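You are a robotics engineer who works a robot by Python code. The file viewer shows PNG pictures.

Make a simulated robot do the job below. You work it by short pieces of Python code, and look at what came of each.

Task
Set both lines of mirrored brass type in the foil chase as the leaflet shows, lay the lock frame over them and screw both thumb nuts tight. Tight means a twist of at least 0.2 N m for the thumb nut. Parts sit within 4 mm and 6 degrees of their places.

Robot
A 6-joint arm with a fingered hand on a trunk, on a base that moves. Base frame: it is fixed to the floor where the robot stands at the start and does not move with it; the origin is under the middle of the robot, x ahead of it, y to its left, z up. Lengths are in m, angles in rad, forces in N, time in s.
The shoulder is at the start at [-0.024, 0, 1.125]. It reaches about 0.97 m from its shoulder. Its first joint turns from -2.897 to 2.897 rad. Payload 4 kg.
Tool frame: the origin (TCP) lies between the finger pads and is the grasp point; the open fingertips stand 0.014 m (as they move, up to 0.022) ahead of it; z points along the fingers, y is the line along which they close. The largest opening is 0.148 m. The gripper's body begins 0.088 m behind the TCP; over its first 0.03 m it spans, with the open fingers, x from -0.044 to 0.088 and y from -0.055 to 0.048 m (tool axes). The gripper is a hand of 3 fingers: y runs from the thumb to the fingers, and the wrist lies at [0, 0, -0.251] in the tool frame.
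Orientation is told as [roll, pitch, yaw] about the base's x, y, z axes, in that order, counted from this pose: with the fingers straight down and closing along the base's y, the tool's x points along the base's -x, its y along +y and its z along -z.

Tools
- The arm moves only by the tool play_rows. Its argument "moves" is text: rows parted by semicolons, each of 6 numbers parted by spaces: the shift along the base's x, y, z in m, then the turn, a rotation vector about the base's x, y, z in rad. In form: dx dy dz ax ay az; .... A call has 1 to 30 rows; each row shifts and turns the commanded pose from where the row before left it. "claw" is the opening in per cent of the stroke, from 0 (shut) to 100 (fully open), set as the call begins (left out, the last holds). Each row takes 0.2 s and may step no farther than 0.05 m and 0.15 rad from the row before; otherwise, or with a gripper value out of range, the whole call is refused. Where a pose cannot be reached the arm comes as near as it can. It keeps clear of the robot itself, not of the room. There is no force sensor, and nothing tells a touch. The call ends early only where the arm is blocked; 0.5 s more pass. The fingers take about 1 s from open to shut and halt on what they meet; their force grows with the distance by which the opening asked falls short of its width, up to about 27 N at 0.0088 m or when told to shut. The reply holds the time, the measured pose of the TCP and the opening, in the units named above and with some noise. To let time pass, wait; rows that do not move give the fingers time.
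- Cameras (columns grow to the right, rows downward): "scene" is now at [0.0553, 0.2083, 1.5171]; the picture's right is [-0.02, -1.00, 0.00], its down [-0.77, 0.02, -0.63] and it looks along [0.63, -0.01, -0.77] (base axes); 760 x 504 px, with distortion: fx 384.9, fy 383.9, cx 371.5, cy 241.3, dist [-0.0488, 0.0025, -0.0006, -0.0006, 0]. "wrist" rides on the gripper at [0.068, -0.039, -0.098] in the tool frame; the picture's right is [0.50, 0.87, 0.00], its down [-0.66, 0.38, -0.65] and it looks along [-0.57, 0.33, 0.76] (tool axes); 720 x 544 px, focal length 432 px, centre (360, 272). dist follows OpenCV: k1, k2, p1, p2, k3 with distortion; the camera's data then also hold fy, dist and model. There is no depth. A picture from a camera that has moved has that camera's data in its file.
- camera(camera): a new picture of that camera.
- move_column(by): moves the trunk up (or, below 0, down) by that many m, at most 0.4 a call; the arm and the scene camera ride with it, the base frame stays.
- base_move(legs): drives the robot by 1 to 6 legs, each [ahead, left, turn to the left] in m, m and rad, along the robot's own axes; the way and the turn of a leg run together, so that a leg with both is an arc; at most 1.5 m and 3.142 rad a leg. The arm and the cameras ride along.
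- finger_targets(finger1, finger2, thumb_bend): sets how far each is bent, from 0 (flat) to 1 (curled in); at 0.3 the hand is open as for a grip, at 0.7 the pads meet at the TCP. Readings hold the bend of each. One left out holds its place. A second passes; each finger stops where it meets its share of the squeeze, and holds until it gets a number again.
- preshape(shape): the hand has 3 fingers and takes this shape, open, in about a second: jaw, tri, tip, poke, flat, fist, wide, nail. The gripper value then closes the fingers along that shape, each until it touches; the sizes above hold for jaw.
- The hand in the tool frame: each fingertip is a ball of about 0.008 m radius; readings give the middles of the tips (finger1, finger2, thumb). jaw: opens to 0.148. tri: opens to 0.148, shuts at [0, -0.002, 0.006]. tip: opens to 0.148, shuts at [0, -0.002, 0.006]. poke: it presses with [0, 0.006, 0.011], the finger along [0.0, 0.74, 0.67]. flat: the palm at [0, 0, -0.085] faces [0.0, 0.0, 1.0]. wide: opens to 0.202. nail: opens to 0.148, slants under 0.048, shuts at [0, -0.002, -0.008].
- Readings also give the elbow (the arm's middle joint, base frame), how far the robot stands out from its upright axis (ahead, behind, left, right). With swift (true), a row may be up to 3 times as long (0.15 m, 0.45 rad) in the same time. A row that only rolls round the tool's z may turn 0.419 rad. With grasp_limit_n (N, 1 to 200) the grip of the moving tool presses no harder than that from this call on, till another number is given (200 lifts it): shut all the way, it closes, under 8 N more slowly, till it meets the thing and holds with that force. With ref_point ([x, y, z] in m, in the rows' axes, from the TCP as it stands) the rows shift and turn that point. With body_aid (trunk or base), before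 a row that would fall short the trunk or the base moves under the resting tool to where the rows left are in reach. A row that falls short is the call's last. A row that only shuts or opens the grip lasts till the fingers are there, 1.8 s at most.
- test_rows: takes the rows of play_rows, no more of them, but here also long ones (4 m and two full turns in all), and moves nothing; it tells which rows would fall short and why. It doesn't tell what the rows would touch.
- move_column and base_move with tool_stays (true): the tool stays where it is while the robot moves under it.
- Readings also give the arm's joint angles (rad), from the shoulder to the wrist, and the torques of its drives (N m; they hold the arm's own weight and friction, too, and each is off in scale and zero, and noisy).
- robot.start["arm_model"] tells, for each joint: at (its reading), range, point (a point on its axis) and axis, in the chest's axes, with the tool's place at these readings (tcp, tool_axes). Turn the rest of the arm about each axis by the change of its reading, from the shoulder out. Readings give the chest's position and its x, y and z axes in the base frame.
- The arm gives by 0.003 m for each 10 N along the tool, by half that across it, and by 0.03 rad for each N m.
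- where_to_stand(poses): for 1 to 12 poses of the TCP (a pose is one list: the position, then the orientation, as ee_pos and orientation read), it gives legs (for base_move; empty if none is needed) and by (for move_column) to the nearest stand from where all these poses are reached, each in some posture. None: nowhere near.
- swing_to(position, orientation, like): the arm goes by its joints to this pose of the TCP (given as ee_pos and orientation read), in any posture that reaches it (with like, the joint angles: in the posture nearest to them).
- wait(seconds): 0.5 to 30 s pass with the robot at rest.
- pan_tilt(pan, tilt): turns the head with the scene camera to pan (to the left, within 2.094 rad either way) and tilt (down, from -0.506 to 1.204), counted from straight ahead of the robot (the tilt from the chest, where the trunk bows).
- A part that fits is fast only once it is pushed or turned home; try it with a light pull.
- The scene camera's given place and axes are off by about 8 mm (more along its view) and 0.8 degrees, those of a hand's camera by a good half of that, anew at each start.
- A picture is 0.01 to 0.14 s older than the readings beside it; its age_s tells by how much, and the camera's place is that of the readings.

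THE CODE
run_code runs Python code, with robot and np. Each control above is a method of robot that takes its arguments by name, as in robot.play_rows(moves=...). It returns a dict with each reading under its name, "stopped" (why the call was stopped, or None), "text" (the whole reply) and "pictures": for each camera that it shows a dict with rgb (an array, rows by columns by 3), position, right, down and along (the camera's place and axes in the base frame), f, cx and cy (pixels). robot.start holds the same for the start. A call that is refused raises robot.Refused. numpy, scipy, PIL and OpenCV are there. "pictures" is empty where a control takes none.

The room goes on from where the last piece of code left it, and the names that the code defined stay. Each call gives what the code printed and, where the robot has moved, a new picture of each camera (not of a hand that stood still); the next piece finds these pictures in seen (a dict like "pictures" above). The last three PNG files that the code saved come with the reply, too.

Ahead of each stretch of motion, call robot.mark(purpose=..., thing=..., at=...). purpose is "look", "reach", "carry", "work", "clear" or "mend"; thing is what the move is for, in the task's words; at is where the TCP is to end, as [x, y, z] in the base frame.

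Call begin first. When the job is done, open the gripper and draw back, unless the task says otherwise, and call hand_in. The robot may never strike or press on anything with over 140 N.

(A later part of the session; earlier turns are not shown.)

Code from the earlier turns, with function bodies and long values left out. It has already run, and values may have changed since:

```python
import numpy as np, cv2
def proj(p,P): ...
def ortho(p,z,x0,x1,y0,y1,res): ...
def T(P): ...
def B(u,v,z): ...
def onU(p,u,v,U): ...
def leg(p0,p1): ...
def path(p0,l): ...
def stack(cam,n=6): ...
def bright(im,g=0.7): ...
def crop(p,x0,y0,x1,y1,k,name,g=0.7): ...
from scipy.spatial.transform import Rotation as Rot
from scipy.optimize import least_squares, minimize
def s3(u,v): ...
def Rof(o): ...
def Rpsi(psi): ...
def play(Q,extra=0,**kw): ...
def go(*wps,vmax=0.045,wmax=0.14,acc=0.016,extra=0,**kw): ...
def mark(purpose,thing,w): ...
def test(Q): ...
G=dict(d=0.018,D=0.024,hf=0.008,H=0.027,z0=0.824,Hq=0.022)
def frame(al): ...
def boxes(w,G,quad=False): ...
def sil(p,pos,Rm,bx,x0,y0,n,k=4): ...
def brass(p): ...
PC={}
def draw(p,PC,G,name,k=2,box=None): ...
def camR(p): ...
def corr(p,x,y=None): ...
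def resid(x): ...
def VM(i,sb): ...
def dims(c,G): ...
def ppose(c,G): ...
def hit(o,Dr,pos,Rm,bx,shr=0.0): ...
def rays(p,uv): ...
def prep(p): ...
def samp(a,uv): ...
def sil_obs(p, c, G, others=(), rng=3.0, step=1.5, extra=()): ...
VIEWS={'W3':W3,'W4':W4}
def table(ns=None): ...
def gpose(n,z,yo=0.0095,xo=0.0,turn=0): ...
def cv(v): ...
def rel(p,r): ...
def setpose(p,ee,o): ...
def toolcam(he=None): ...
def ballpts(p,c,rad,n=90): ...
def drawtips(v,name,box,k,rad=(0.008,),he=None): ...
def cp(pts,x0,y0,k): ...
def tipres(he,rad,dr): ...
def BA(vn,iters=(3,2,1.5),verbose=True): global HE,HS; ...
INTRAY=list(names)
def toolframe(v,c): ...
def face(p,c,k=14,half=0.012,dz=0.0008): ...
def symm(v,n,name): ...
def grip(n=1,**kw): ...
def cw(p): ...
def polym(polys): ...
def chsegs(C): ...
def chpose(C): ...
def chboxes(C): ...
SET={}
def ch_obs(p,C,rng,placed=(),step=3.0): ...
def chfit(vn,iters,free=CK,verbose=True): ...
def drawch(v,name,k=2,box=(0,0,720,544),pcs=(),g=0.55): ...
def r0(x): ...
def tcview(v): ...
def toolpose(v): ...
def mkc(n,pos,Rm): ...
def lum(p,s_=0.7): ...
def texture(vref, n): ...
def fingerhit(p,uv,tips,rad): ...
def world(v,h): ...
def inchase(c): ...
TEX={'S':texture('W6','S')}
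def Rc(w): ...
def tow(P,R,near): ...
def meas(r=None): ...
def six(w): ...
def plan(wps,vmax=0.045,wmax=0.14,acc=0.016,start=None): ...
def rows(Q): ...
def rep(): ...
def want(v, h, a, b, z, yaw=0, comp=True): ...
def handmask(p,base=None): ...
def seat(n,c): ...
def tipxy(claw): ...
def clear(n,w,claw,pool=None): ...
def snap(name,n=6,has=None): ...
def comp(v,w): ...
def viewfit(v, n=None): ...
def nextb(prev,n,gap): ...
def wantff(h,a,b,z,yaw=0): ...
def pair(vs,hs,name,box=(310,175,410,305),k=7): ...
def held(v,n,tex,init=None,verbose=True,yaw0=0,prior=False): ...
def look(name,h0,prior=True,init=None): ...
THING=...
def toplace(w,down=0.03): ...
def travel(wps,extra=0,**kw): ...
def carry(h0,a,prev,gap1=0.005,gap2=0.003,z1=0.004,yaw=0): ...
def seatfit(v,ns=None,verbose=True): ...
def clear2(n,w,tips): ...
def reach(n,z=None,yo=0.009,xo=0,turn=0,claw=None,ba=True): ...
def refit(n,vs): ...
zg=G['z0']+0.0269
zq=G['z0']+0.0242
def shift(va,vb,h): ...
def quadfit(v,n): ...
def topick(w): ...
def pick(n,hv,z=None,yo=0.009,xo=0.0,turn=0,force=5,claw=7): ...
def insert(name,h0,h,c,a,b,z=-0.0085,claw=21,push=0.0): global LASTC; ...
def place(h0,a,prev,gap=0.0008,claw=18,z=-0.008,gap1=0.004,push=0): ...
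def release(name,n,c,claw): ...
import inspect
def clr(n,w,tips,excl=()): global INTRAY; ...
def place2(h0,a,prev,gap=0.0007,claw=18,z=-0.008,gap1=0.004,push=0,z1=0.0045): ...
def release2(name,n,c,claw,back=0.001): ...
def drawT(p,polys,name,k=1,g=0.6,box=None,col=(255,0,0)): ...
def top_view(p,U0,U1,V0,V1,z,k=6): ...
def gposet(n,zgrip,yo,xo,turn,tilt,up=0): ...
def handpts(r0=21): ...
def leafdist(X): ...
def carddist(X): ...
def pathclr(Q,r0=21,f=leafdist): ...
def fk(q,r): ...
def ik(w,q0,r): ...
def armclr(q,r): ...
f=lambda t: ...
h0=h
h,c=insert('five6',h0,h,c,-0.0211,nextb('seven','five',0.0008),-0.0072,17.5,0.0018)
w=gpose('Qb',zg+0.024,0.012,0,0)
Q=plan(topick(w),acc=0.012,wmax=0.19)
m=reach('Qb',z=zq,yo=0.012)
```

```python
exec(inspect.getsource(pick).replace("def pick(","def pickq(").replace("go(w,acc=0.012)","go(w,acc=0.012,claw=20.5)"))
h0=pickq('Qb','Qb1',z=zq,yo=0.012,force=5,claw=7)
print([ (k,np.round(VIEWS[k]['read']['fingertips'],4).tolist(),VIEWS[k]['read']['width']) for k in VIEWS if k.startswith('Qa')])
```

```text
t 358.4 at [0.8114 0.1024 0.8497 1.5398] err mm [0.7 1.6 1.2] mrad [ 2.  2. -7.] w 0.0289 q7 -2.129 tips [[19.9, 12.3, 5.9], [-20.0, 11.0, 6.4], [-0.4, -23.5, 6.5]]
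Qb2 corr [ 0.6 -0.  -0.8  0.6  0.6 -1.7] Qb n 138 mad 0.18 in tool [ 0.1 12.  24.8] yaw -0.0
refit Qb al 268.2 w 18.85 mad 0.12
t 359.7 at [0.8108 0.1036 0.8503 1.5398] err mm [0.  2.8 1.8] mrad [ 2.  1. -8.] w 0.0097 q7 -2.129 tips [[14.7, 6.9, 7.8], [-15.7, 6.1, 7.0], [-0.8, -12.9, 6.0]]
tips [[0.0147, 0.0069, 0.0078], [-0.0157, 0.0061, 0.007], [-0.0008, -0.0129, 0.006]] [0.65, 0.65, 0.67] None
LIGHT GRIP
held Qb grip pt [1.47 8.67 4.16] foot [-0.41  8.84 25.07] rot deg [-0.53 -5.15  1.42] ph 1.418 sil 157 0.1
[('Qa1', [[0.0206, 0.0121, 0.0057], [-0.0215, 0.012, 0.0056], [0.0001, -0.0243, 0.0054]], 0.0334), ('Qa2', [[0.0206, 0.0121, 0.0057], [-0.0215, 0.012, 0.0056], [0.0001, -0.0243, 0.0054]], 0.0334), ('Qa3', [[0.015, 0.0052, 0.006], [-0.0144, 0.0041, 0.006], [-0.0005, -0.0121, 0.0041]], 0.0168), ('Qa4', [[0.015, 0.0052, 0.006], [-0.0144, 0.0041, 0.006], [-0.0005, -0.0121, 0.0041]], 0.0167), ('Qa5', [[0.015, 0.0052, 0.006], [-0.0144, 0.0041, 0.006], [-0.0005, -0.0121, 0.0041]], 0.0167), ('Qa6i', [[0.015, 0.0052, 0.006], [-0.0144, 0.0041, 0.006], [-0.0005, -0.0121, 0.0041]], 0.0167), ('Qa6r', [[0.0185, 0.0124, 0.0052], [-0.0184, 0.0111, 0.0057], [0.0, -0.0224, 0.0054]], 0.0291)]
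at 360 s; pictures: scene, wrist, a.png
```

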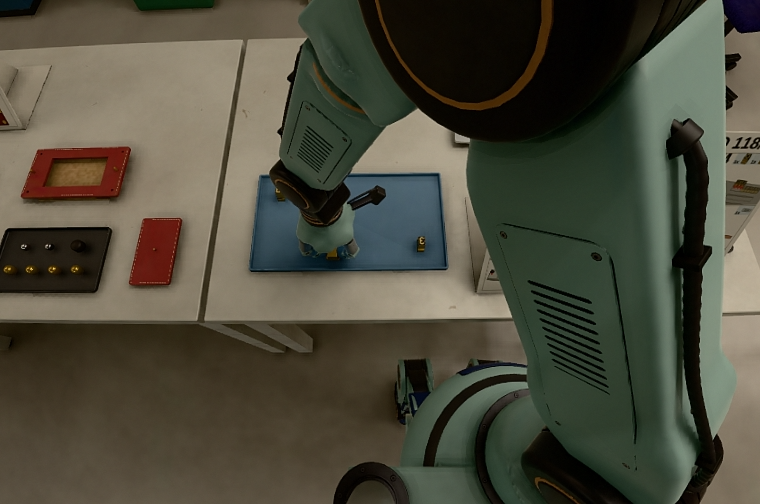

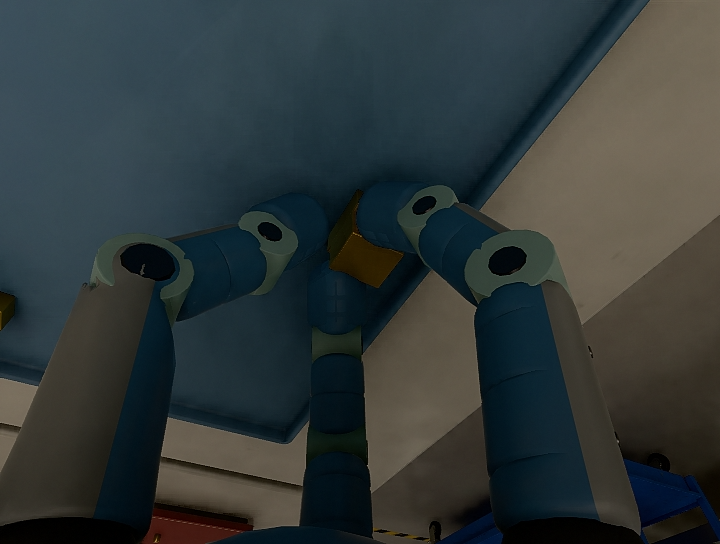

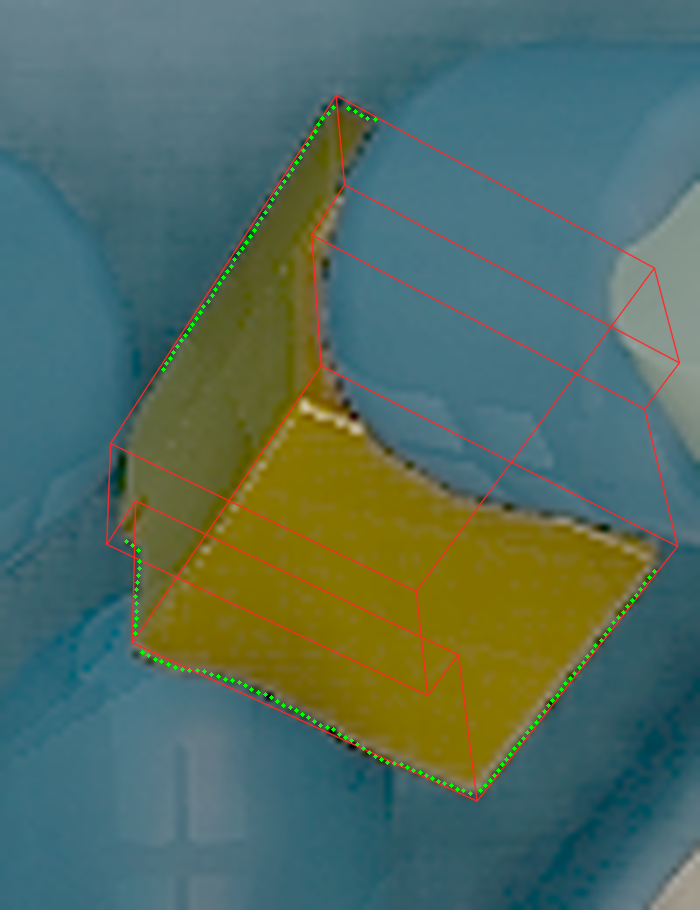

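```python
r=grip(claw=5,grasp_limit_n=5)
snap('Qb3',3); snap('Qb3'); h0=held('Qb3','Qb',TEX['Qb'],np.r_[0,0.0085,0.003,0,0,0]); 
hq=held('Qa3','Qa',TEX['Qa'],np.r_[0,0.0085,0.003,0,0,0]); pair(['Qb3','Qa3'],[h0,hq],'a.png')
```

```text
t 360.4 at [0.8106 0.1033 0.8503 1.5398] err mm [-0.1  2.5  1.8] mrad [ 2.  1. -7.] w 0.0074 q7 -2.129 tips [[14.3, 5.3, 7.4], [-15.0, 5.7, 7.0], [-0.1, -10.8, 5.7]]
tips [[0.0143, 0.0053, 0.0074], [-0.015, 0.0057, 0.007], [-0.0001, -0.0108, 0.0057]] [0.66, 0.65, 0.68] None
held Qb grip pt [1.97 7.46 3.71] foot [-0.56  7.65 24.55] rot deg [-0.7  -6.9   3.12] ph 1.411 sil 131 0.11
held Qa grip pt [0.38 8.16 1.91] foot [ 0.44  7.37 22.9 ] rot deg [ 2.14  0.16 -0.26] ph 0.425 sil 147 0.09
at 360 s; pictures: scene, wrist, a.png
```

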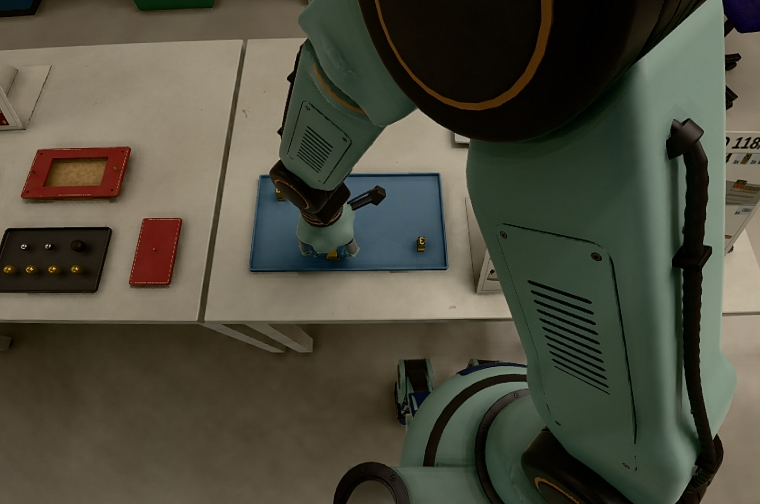

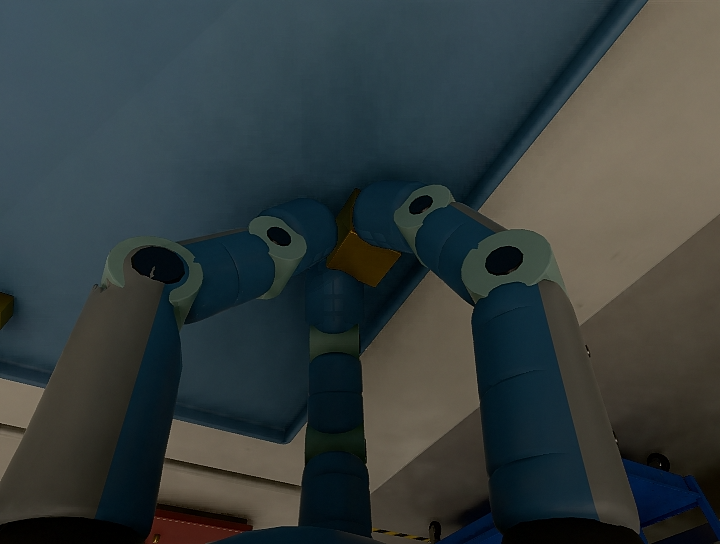

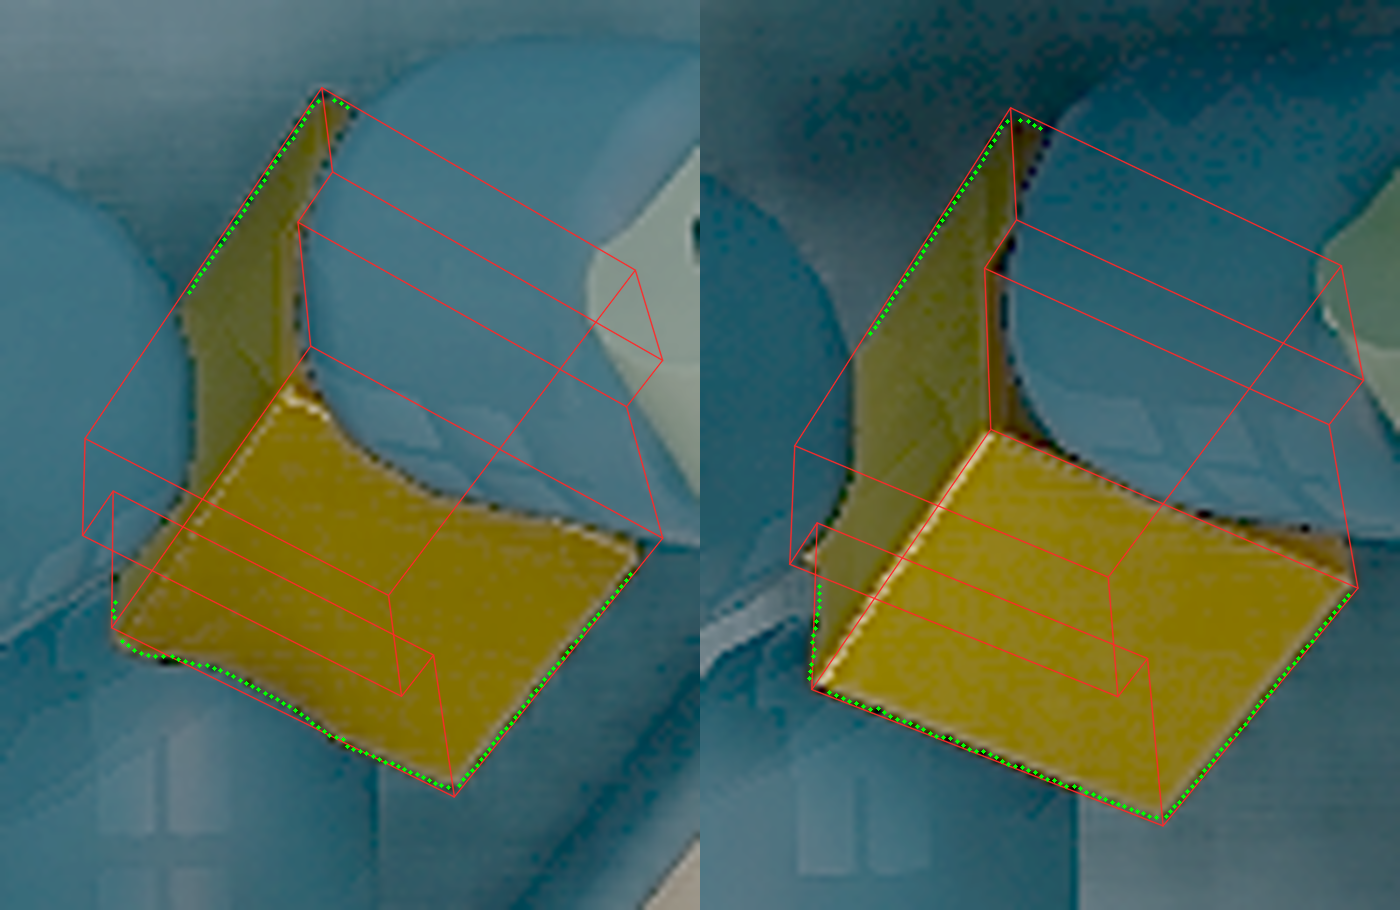

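```python
crop(VIEWS['Qb3'],315,175,415,300,10,'a.png',0.6)
```

```text
at 360 s; pictures: a.png
```

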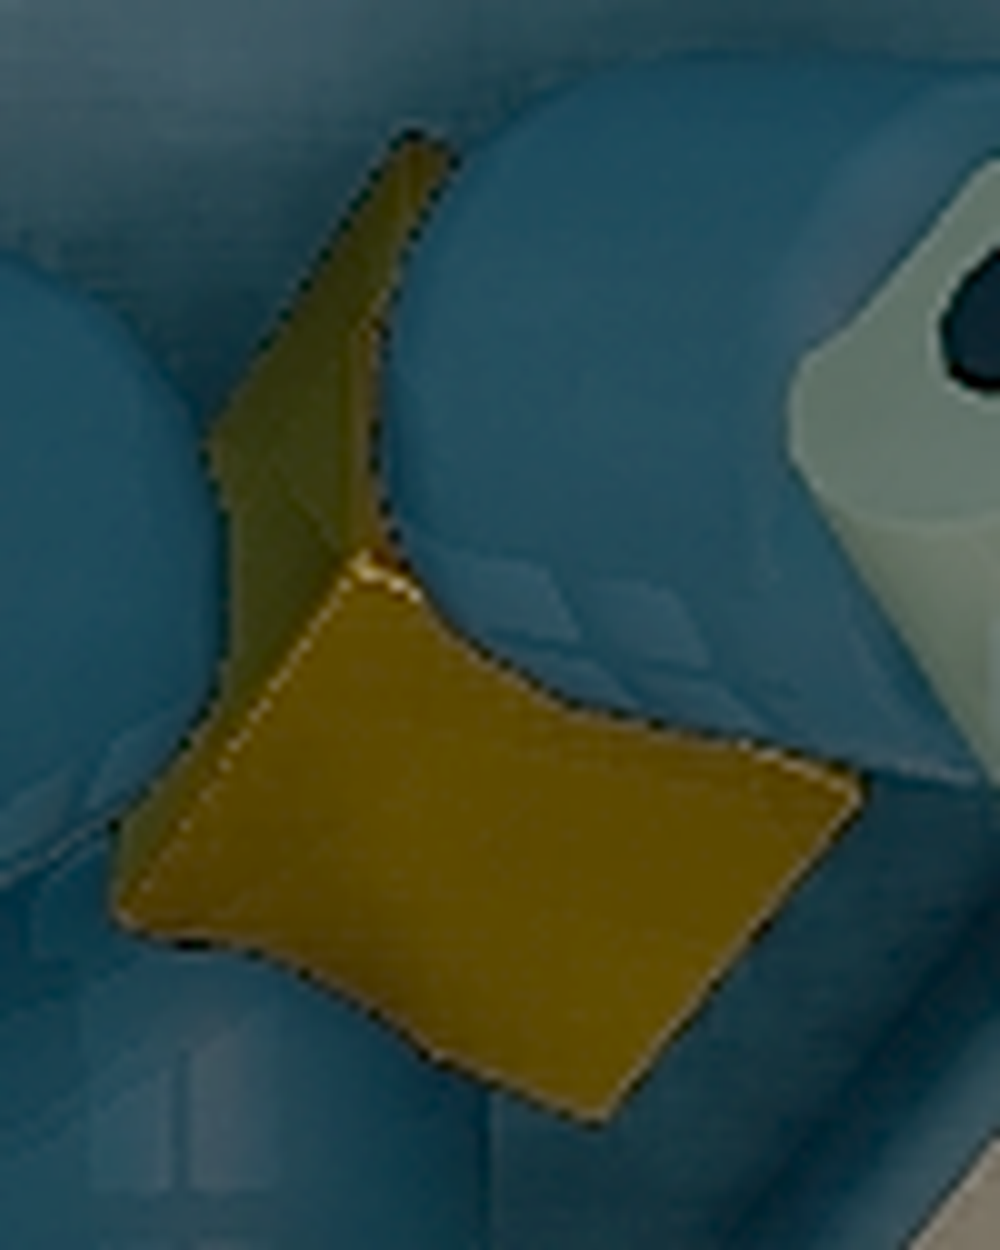

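```python
p=tcview('Qb3'); w2=PC['Qb']['w']/2; Hq=dims(PC['Qb'],G)[3]; Rb=np.diag([1.,-1,-1])@frame(0); print(Rb,Hq)
pix=np.array([(360,555),(865,793),(597,1130),(113,918),(410,128)])/10-0.5+[315,175]
d2=G['d']/2; Xt=np.array([(d2,-w2,-Hq),(d2,w2,-Hq),(-d2,w2,-Hq),(-d2,-w2,-Hq),(G['D']/2,-w2,0)])+[0,0,0.021]
so=least_squares(lambda x:(proj(p,Xt@Rot.from_rotvec(x[3:]).as_matrix().T+x[:3])-pix).ravel(),np.r_[0,0.008,0.003,0,0,0],x_scale=[1e-3]*3+[.05]*3); print(so.x[:3]*1000,np.degrees(so.x[3:]),so.fun)
_held=held
srcq=inspect.getsource(held).replace("def held(","def heldq(").replace("ok=~(fingerhit(p,uv,tips,0.0108)<dep);","ok=~(fingerhit(p,uv,tips,0.0108)<dep)&~((uv[:,0]>328)&(uv[:,0]<359)&(uv[:,1]>262));").replace("for rng in(0,3,2,1.5,1.5)","for rng in(2,1.5,1.5)")
exec(srcq); h0=heldq('Qb3','Qb',TEX['Qb'],so.x); pair(['Qb3'],[h0],'a.png')
```

```text
[[ 1.  0.  0.]
 [ 0. -1.  0.]
 [ 0.  0. -1.]] 0.021693788526415826
[-1.1346  8.7453  6.7143] [-0.2929 -0.0597  0.0091] [-0.0728 -0.0286  0.2824  0.1368  0.0427 -0.2815 -0.2279 -0.0293 -0.025
  0.197 ]
held Qb grip pt [0.06 8.16 4.95] foot [-0.37  8.07 25.95] rot deg [ 0.24 -1.17  0.74] ph 1.273 sil 100 0.09
at 360 s; pictures: a.png
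```

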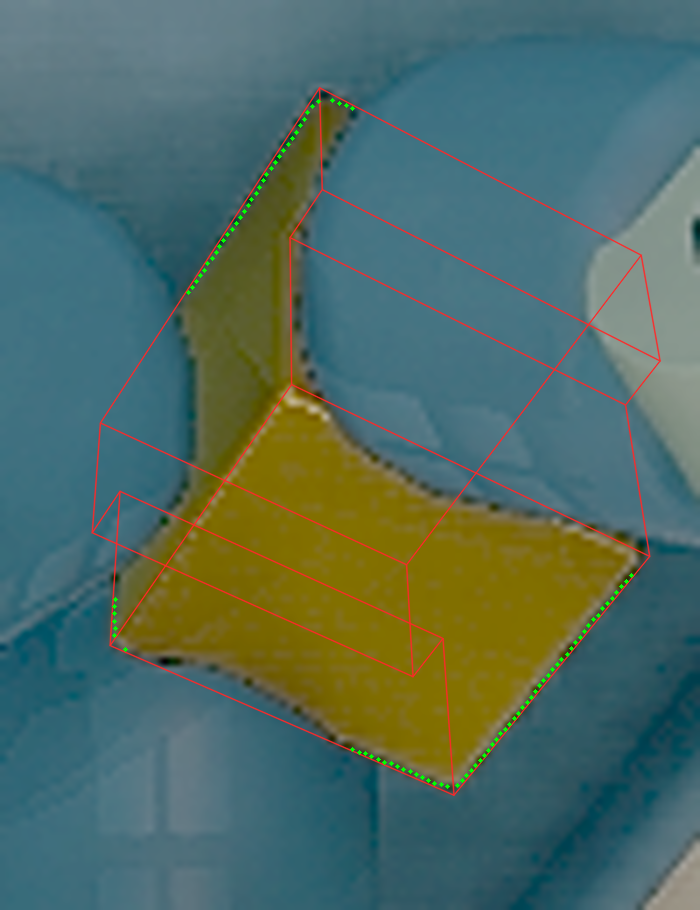

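```python
held=heldq
n='Qb'; INTRAY.remove(n)
w=wantff(h0,-0.0211,nextb('five',n,0.003),0.0055,0); print(w)
LASTC='seven6i'; w=wantff(h0,-0.0211,nextb('five',n,0.003),0.0055,0); print(w)
mark('carry',THING[n],w-[0.002,0,0.0125,0,0,0]); travel(toplace(w),extra=1)
h,c=look(n+'4',h0,prior=False); pair([h0['v'],n+'4'],[h0,h],'a.png')
```

```text
[ 0.3268  0.2892  0.8727 -3.0345 -0.0189 -0.0056]
[ 0.3266  0.289   0.873  -3.0361 -0.0199 -0.0082]
rows 29 wmax 0.2
t 366.9 at [ 0.3269  0.2895  0.8732 -3.0324] err mm [0.3 0.5 0.2] mrad [ 4.  3. -0.] w 0.0074 q7 0.99 tips [[13.0, 5.5, 6.3], [-12.9, 6.8, 7.0], [-0.3, -11.8, 5.4]]
Qb4 view corr [-0.2  0.5 -0.4 -1.8 -3.4 -2.4] shift px [ 3.17 -0.57  0.    0.  ]
held Qb grip pt [1.77 8.29 3.46] foot [ 0.83  8.14 24.44] rot deg [ 0.39 -2.58  0.39] ph 1.412 sil 70 0.09
in chase mm [-20.56  52.14   7.58] deg [0.37 1.3  0.31]
at 367 s; pictures: scene, wrist, a.png
```

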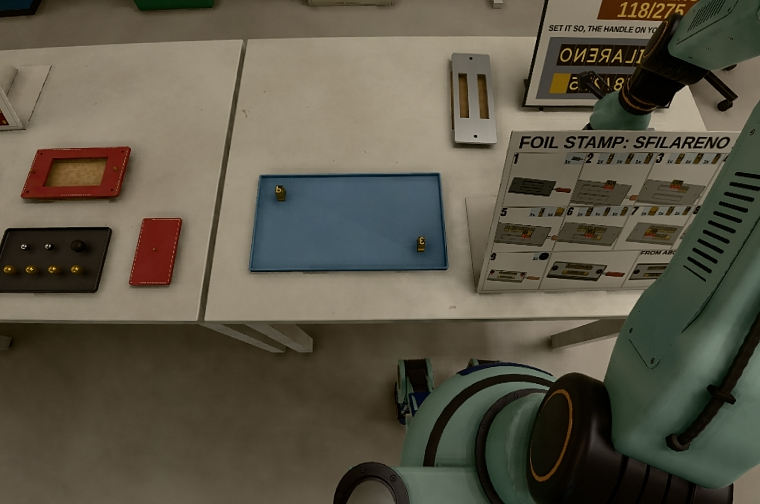

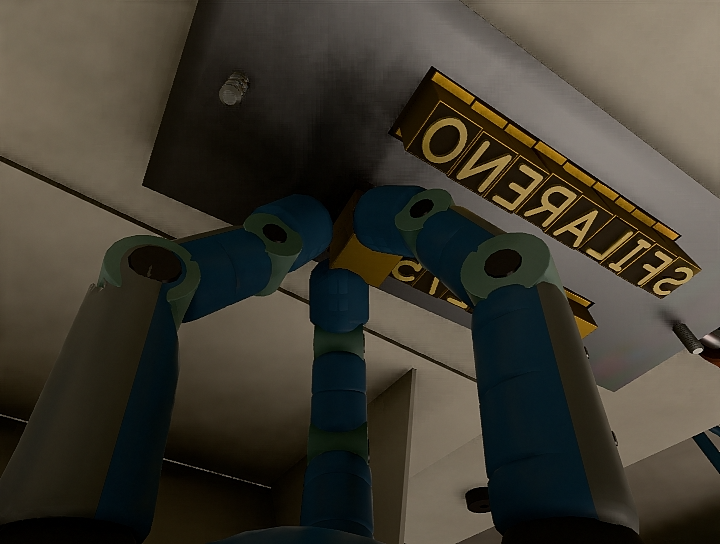

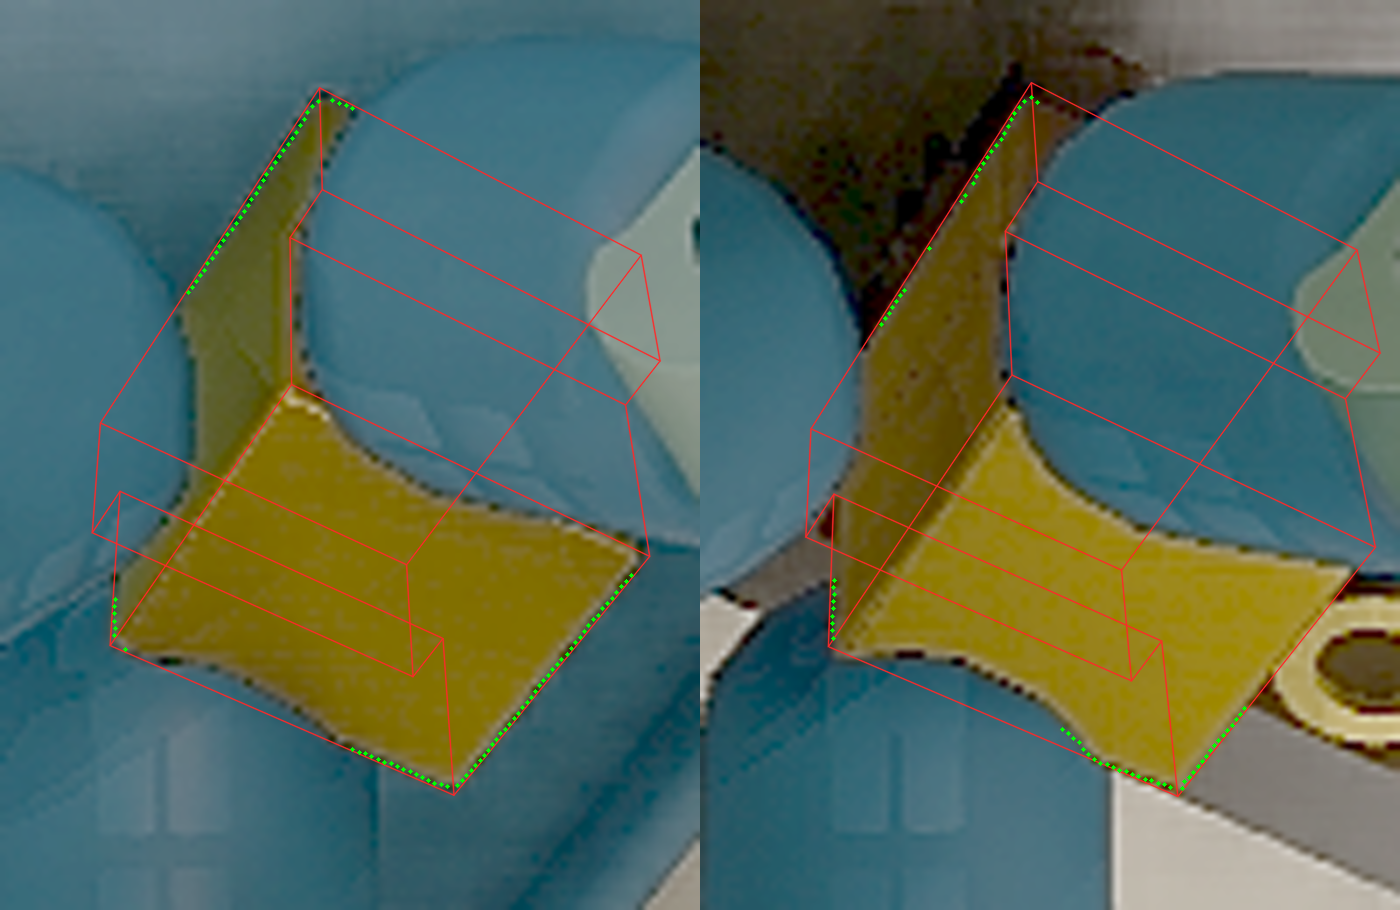

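```python
snap('Qb4b',8,has=[]); crop(VIEWS['Qb4b'],315,175,415,300,10,'a.png',0.55); print(np.abs(VIEWS['Qb4b']['rgb'].astype(float)-VIEWS['Qb4']['rgb'])[180:300,320:410].mean())
```

```text
1.874320987654321
at 367 s; pictures: a.png
```

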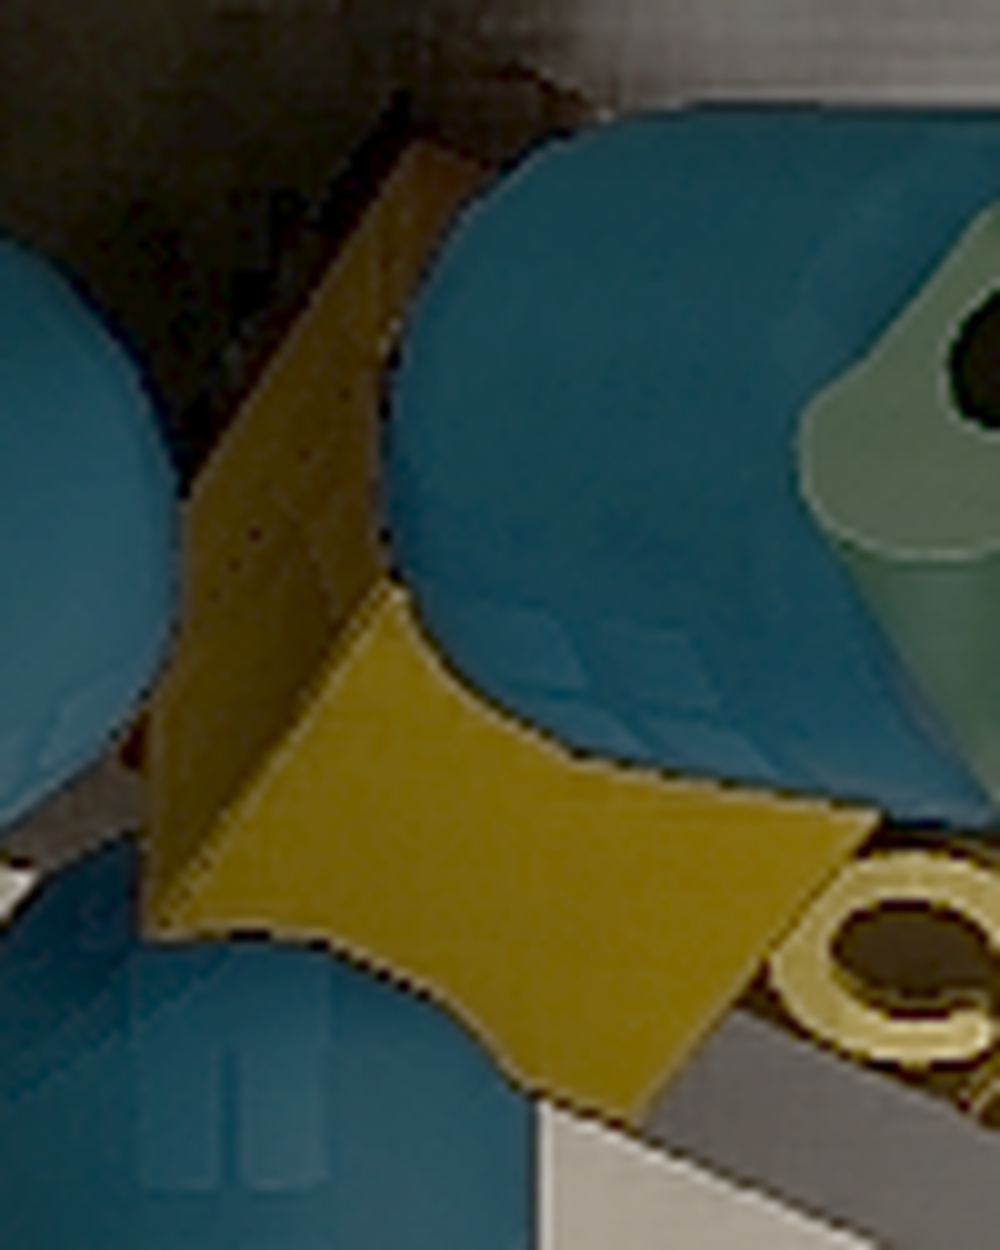

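```python
pix3=pix.copy(); pix4=np.array([(388,578),(0,0),(640,1128),(143,935),(418,138)])/10-0.5+[315,175]; I_=[0,2,3,4]
def PX(x): return proj(p,Xt@Rot.from_rotvec(x[3:]).as_matrix().T+x[:3])
x3=h0['x'].copy(); x3[4]=np.radians(-0.6)
tg=PX(x3)[I_]+(pix4-pix3)[I_]
so=least_squares(lambda x:np.r_[(PX(x)[I_]-tg).ravel()/0.5,(x[0]-x3[0])/0.0004,(x[4]-x3[4])/0.01],x3,x_scale=[1e-3]*3+[.05]*3); x4=so.x
def mkh(x,v):
    Rm=Rot.from_rotvec(x[3:6]).as_matrix()@Rb; return dict(x=x,pos=x[:3]+Rm@[0,0,-0.021],R=Rm,n='Qb',o=None,v=v,yaw0=0)
h4=mkh(x4,'Qb4'); print(x4[:3]*1000,np.degrees(x4[3:]),h4['pos']*1000,so.fun)
srcq2=srcq.replace("(uv[:,0]<359)","(uv[:,0]<367)"); exec(srcq2); held=heldq
h=held('Qb4','Qb',TEX['Qb'],x4,prior=True)
for hh in (h4,h): print([np.round(a*k,2) for a,k in zip(inchase(world('Qb4',hh)),(1000,57.3))])
pair(['Qb4','Qb4'],[h4,h],'a.png'); drawch('Qb4','b.png',3,(200,40,620,380),[world('Qb4',h),SET['five']])
```

```text
[0.0522 9.3833 5.2362] [ 1.8337 -0.3745 -0.5864] [-0.0885  8.712  26.225 ] [-0.308  -0.6904 -0.9166  0.3526  1.261   0.6465 -0.0554 -0.2553 -0.0093
  0.3935]
held Qb grip pt [0.01 9.25 5.11] foot [-0.13  8.54 26.1 ] rot deg [ 1.92 -0.38 -0.44] ph 1.344 sil 57 0.12
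[array([-21.43,  51.56,   5.77]), array([ 1.82, -0.9 ,  1.3 ])]
[array([-21.48,  51.73,   5.9 ]), array([ 1.91, -0.89,  1.16])]
at 367 s; pictures: a.png, b.png
```

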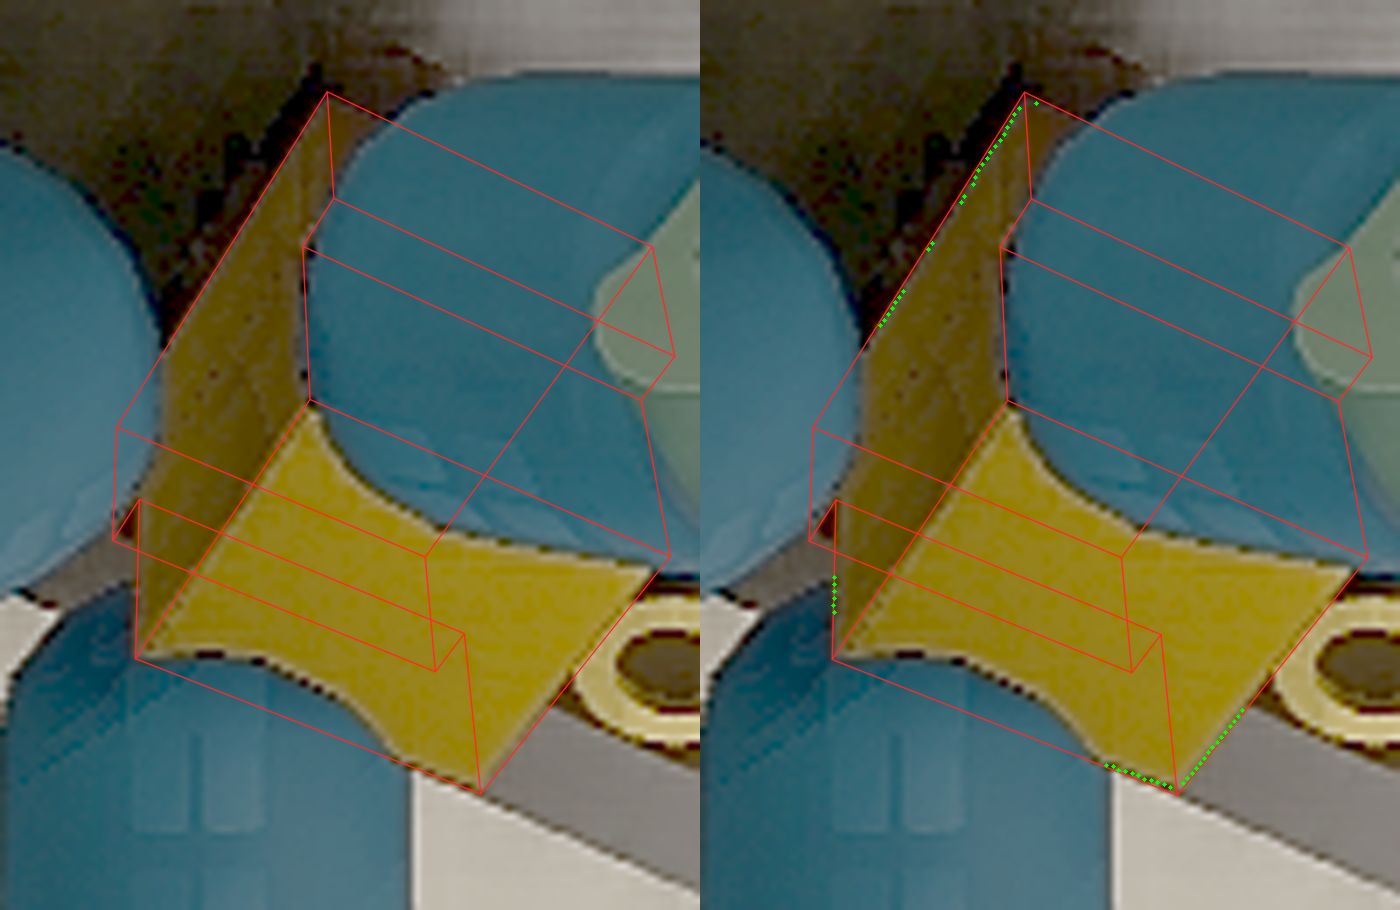

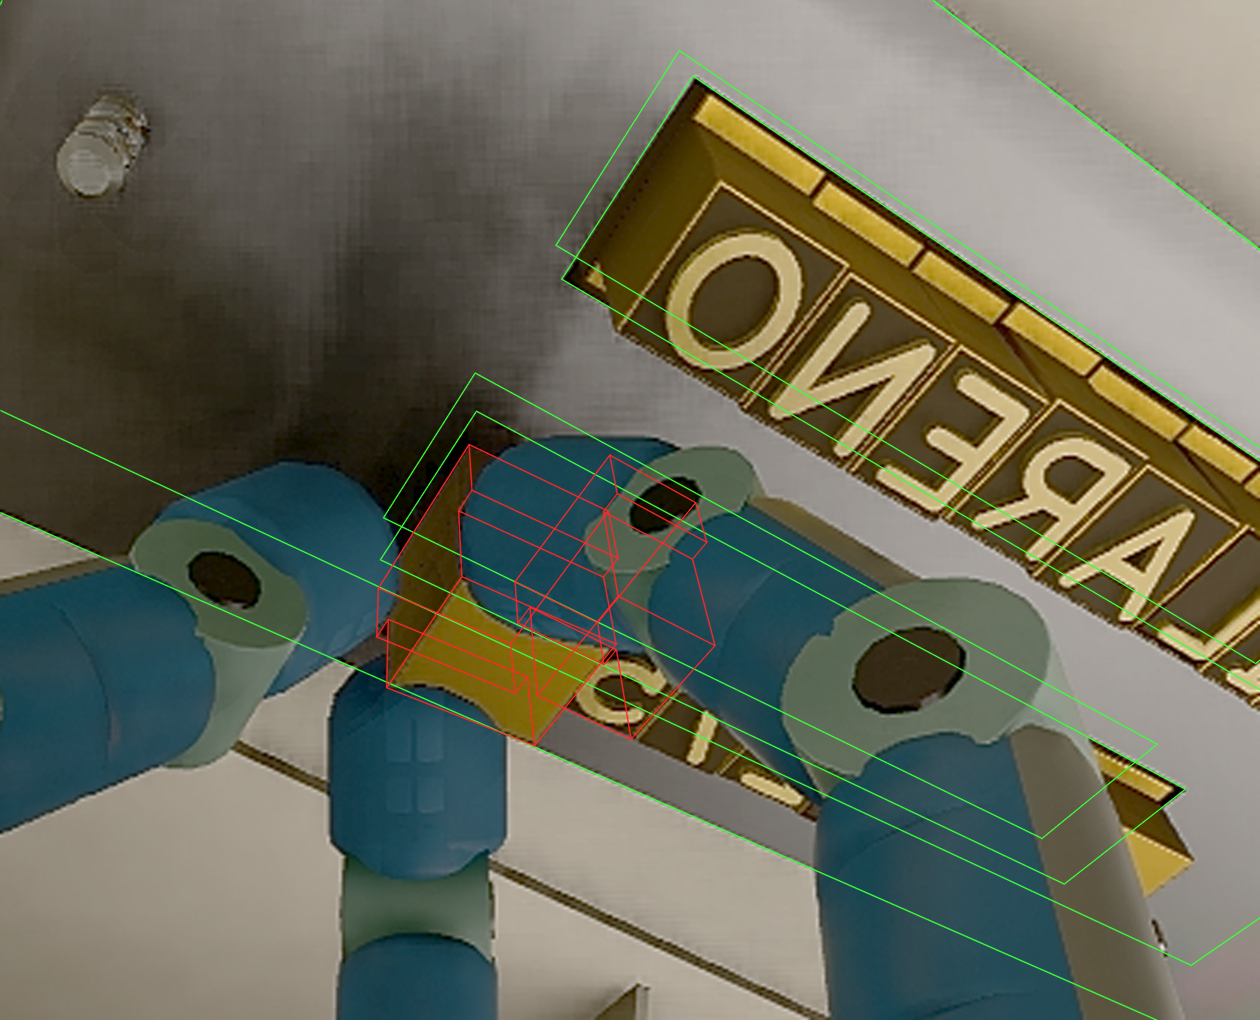

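```python
h0=h; bq=nextb('five','Qb',0.0004)
go(want('Qb4',h,-0.0211,bq,0.0013,0),extra=1)
h,c=look('Qb5',h0); print('target b',bq); pair([h0['v'],'Qb5'],[h0,h],'a.png')
```

```text
t 368.0 at [ 0.3264  0.2921  0.8666 -3.0545] err mm [ 0.3  2.1 -1.5] mrad [ 1. -3.  1.] w 0.0074 q7 1.086 tips [[13.0, 5.5, 6.3], [-12.9, 6.8, 7.0], [-0.3, -11.8, 5.4]]
Qb5 view corr [-0.5  1.1  0.7 -0.9 -0.9 -1.1] shift px [-0.6   0.65  0.    0.  ]
held Qb grip pt [-0.08  9.14  4.88] foot [-0.23  8.39 25.87] rot deg [ 2.05 -0.41 -0.6 ] ph 1.333 sil 49 0.11
in chase mm [-20.2   50.23   0.96] deg [-0.16 -0.11  0.1 ]
target b 0.050273190206887225
at 368 s; pictures: scene, wrist, a.png
```

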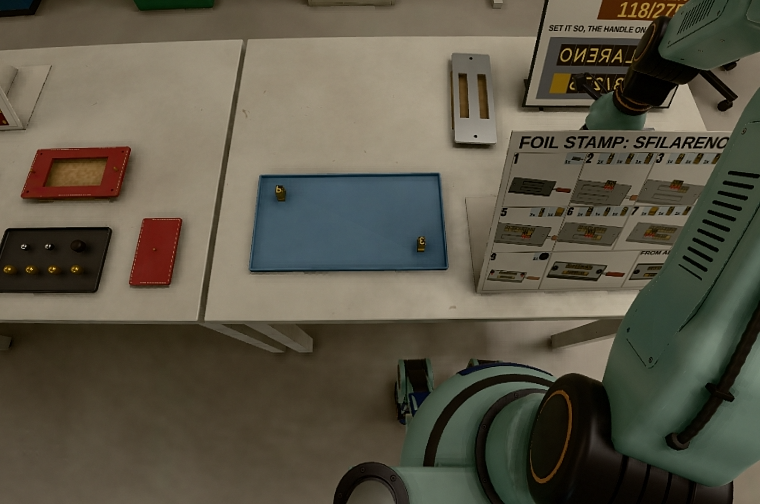

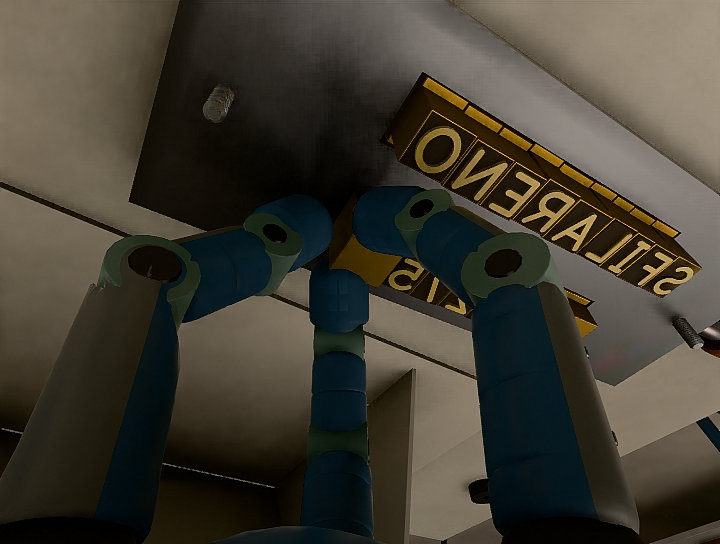

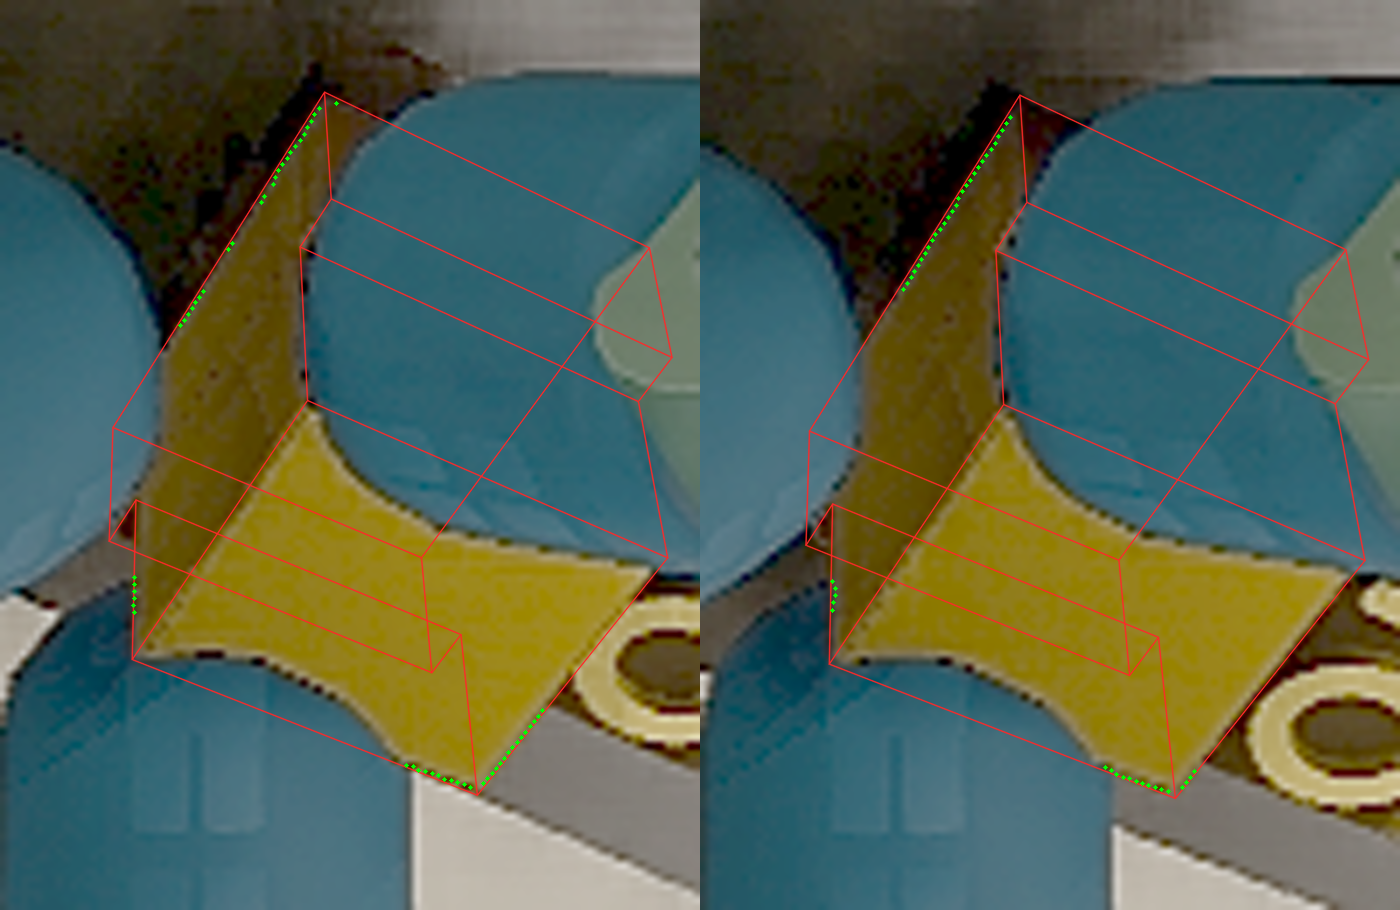

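```python
h,c=insert('Qb6',h0,h,c,-0.0211,bq+0.0001,-0.007,18,0)
```

```text
t 369.4 at [ 0.3273  0.2906  0.8599 -3.0545] err mm [ 1.2  1.5 -0.2] mrad [ 1. -3.  1.] w 0.0074 q7 1.086 tips [[12.4, 6.5, 6.7], [-13.0, 6.7, 7.0], [-0.3, -11.8, 5.4]]
Qb6i view corr [-0.6  0.4 -0.9 -1.5 -1.4 -1.4] shift px [ 1.77 -1.66  0.    0.  ]
held Qb grip pt [0.   9.7  5.07] foot [-0.14 10.03 26.07] rot deg [-0.91 -0.4  -0.87] ph 1.407 sil 44 0.16
in chase mm [-21.02  49.17  -7.46] deg [-3.12 -0.15  0.34]
t 370.5 at [ 0.3291  0.2921  0.8597 -3.0525] err mm [ 3.   3.  -0.4] mrad [ 3.  0. -1.] w 0.0272 q7 1.086 tips [[12.3, 11.0, 3.3], [-13.0, 11.1, 2.6], [-0.1, -21.8, 6.7]]
tips [[0.0123, 0.011, 0.0033], [-0.013, 0.0111, 0.0026], [-0.0001, -0.0218, 0.0067]] [0.66, 0.66, 0.63] None
FINGERS NOT OPEN
[-0.46] S a21.2 b-54.79 y1.0 e0.37 [-0.87] F a20.9 b-42.86 y0.0 e0.36 [1.44] I a20.8 b-30.67 y-0.1 e0.58 [1.16] L a21.2 b-19.04 y-0.5 e0.57 [-1.19] A a20.9 b-6.80 y0.5 e0.41 [0.35] R a21.5 b7.86 y0.6 e0.40 [1.42] E a20.6 b22.47 y0.3 e0.58 [-0.14] N a20.7 b35.85 y-0.1 e0.53 [-0.18] O a21.3 b50.48 y0.1 e0.40 | left 2.78
[0.93] Qa a-21.8 b-50.68 y0.1 e0.07 [0.24] one_b a-21.5 b-36.56 y1.0 e0.38 [-0.12] one_a a-21.8 b-27.58 y0.2 e0.41 [0.29] eight a-20.8 b-16.34 y0.6 e0.34 [0.27] slash a-21.6 b-4.68 y-0.1 e0.45 [0.61] two a-21.1 b7.43 y0.2 e0.55 [-3.01] seven a-22.0 b17.00 y0.4 e0.27 [-0.38] five a-22.6 b29.62 y0.2 e0.43 [2.10] Qb a-23.9 b48.01 y-5.3 e0.39 | left 3.56
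at 371 s; pictures: scene, wrist, a.png
```

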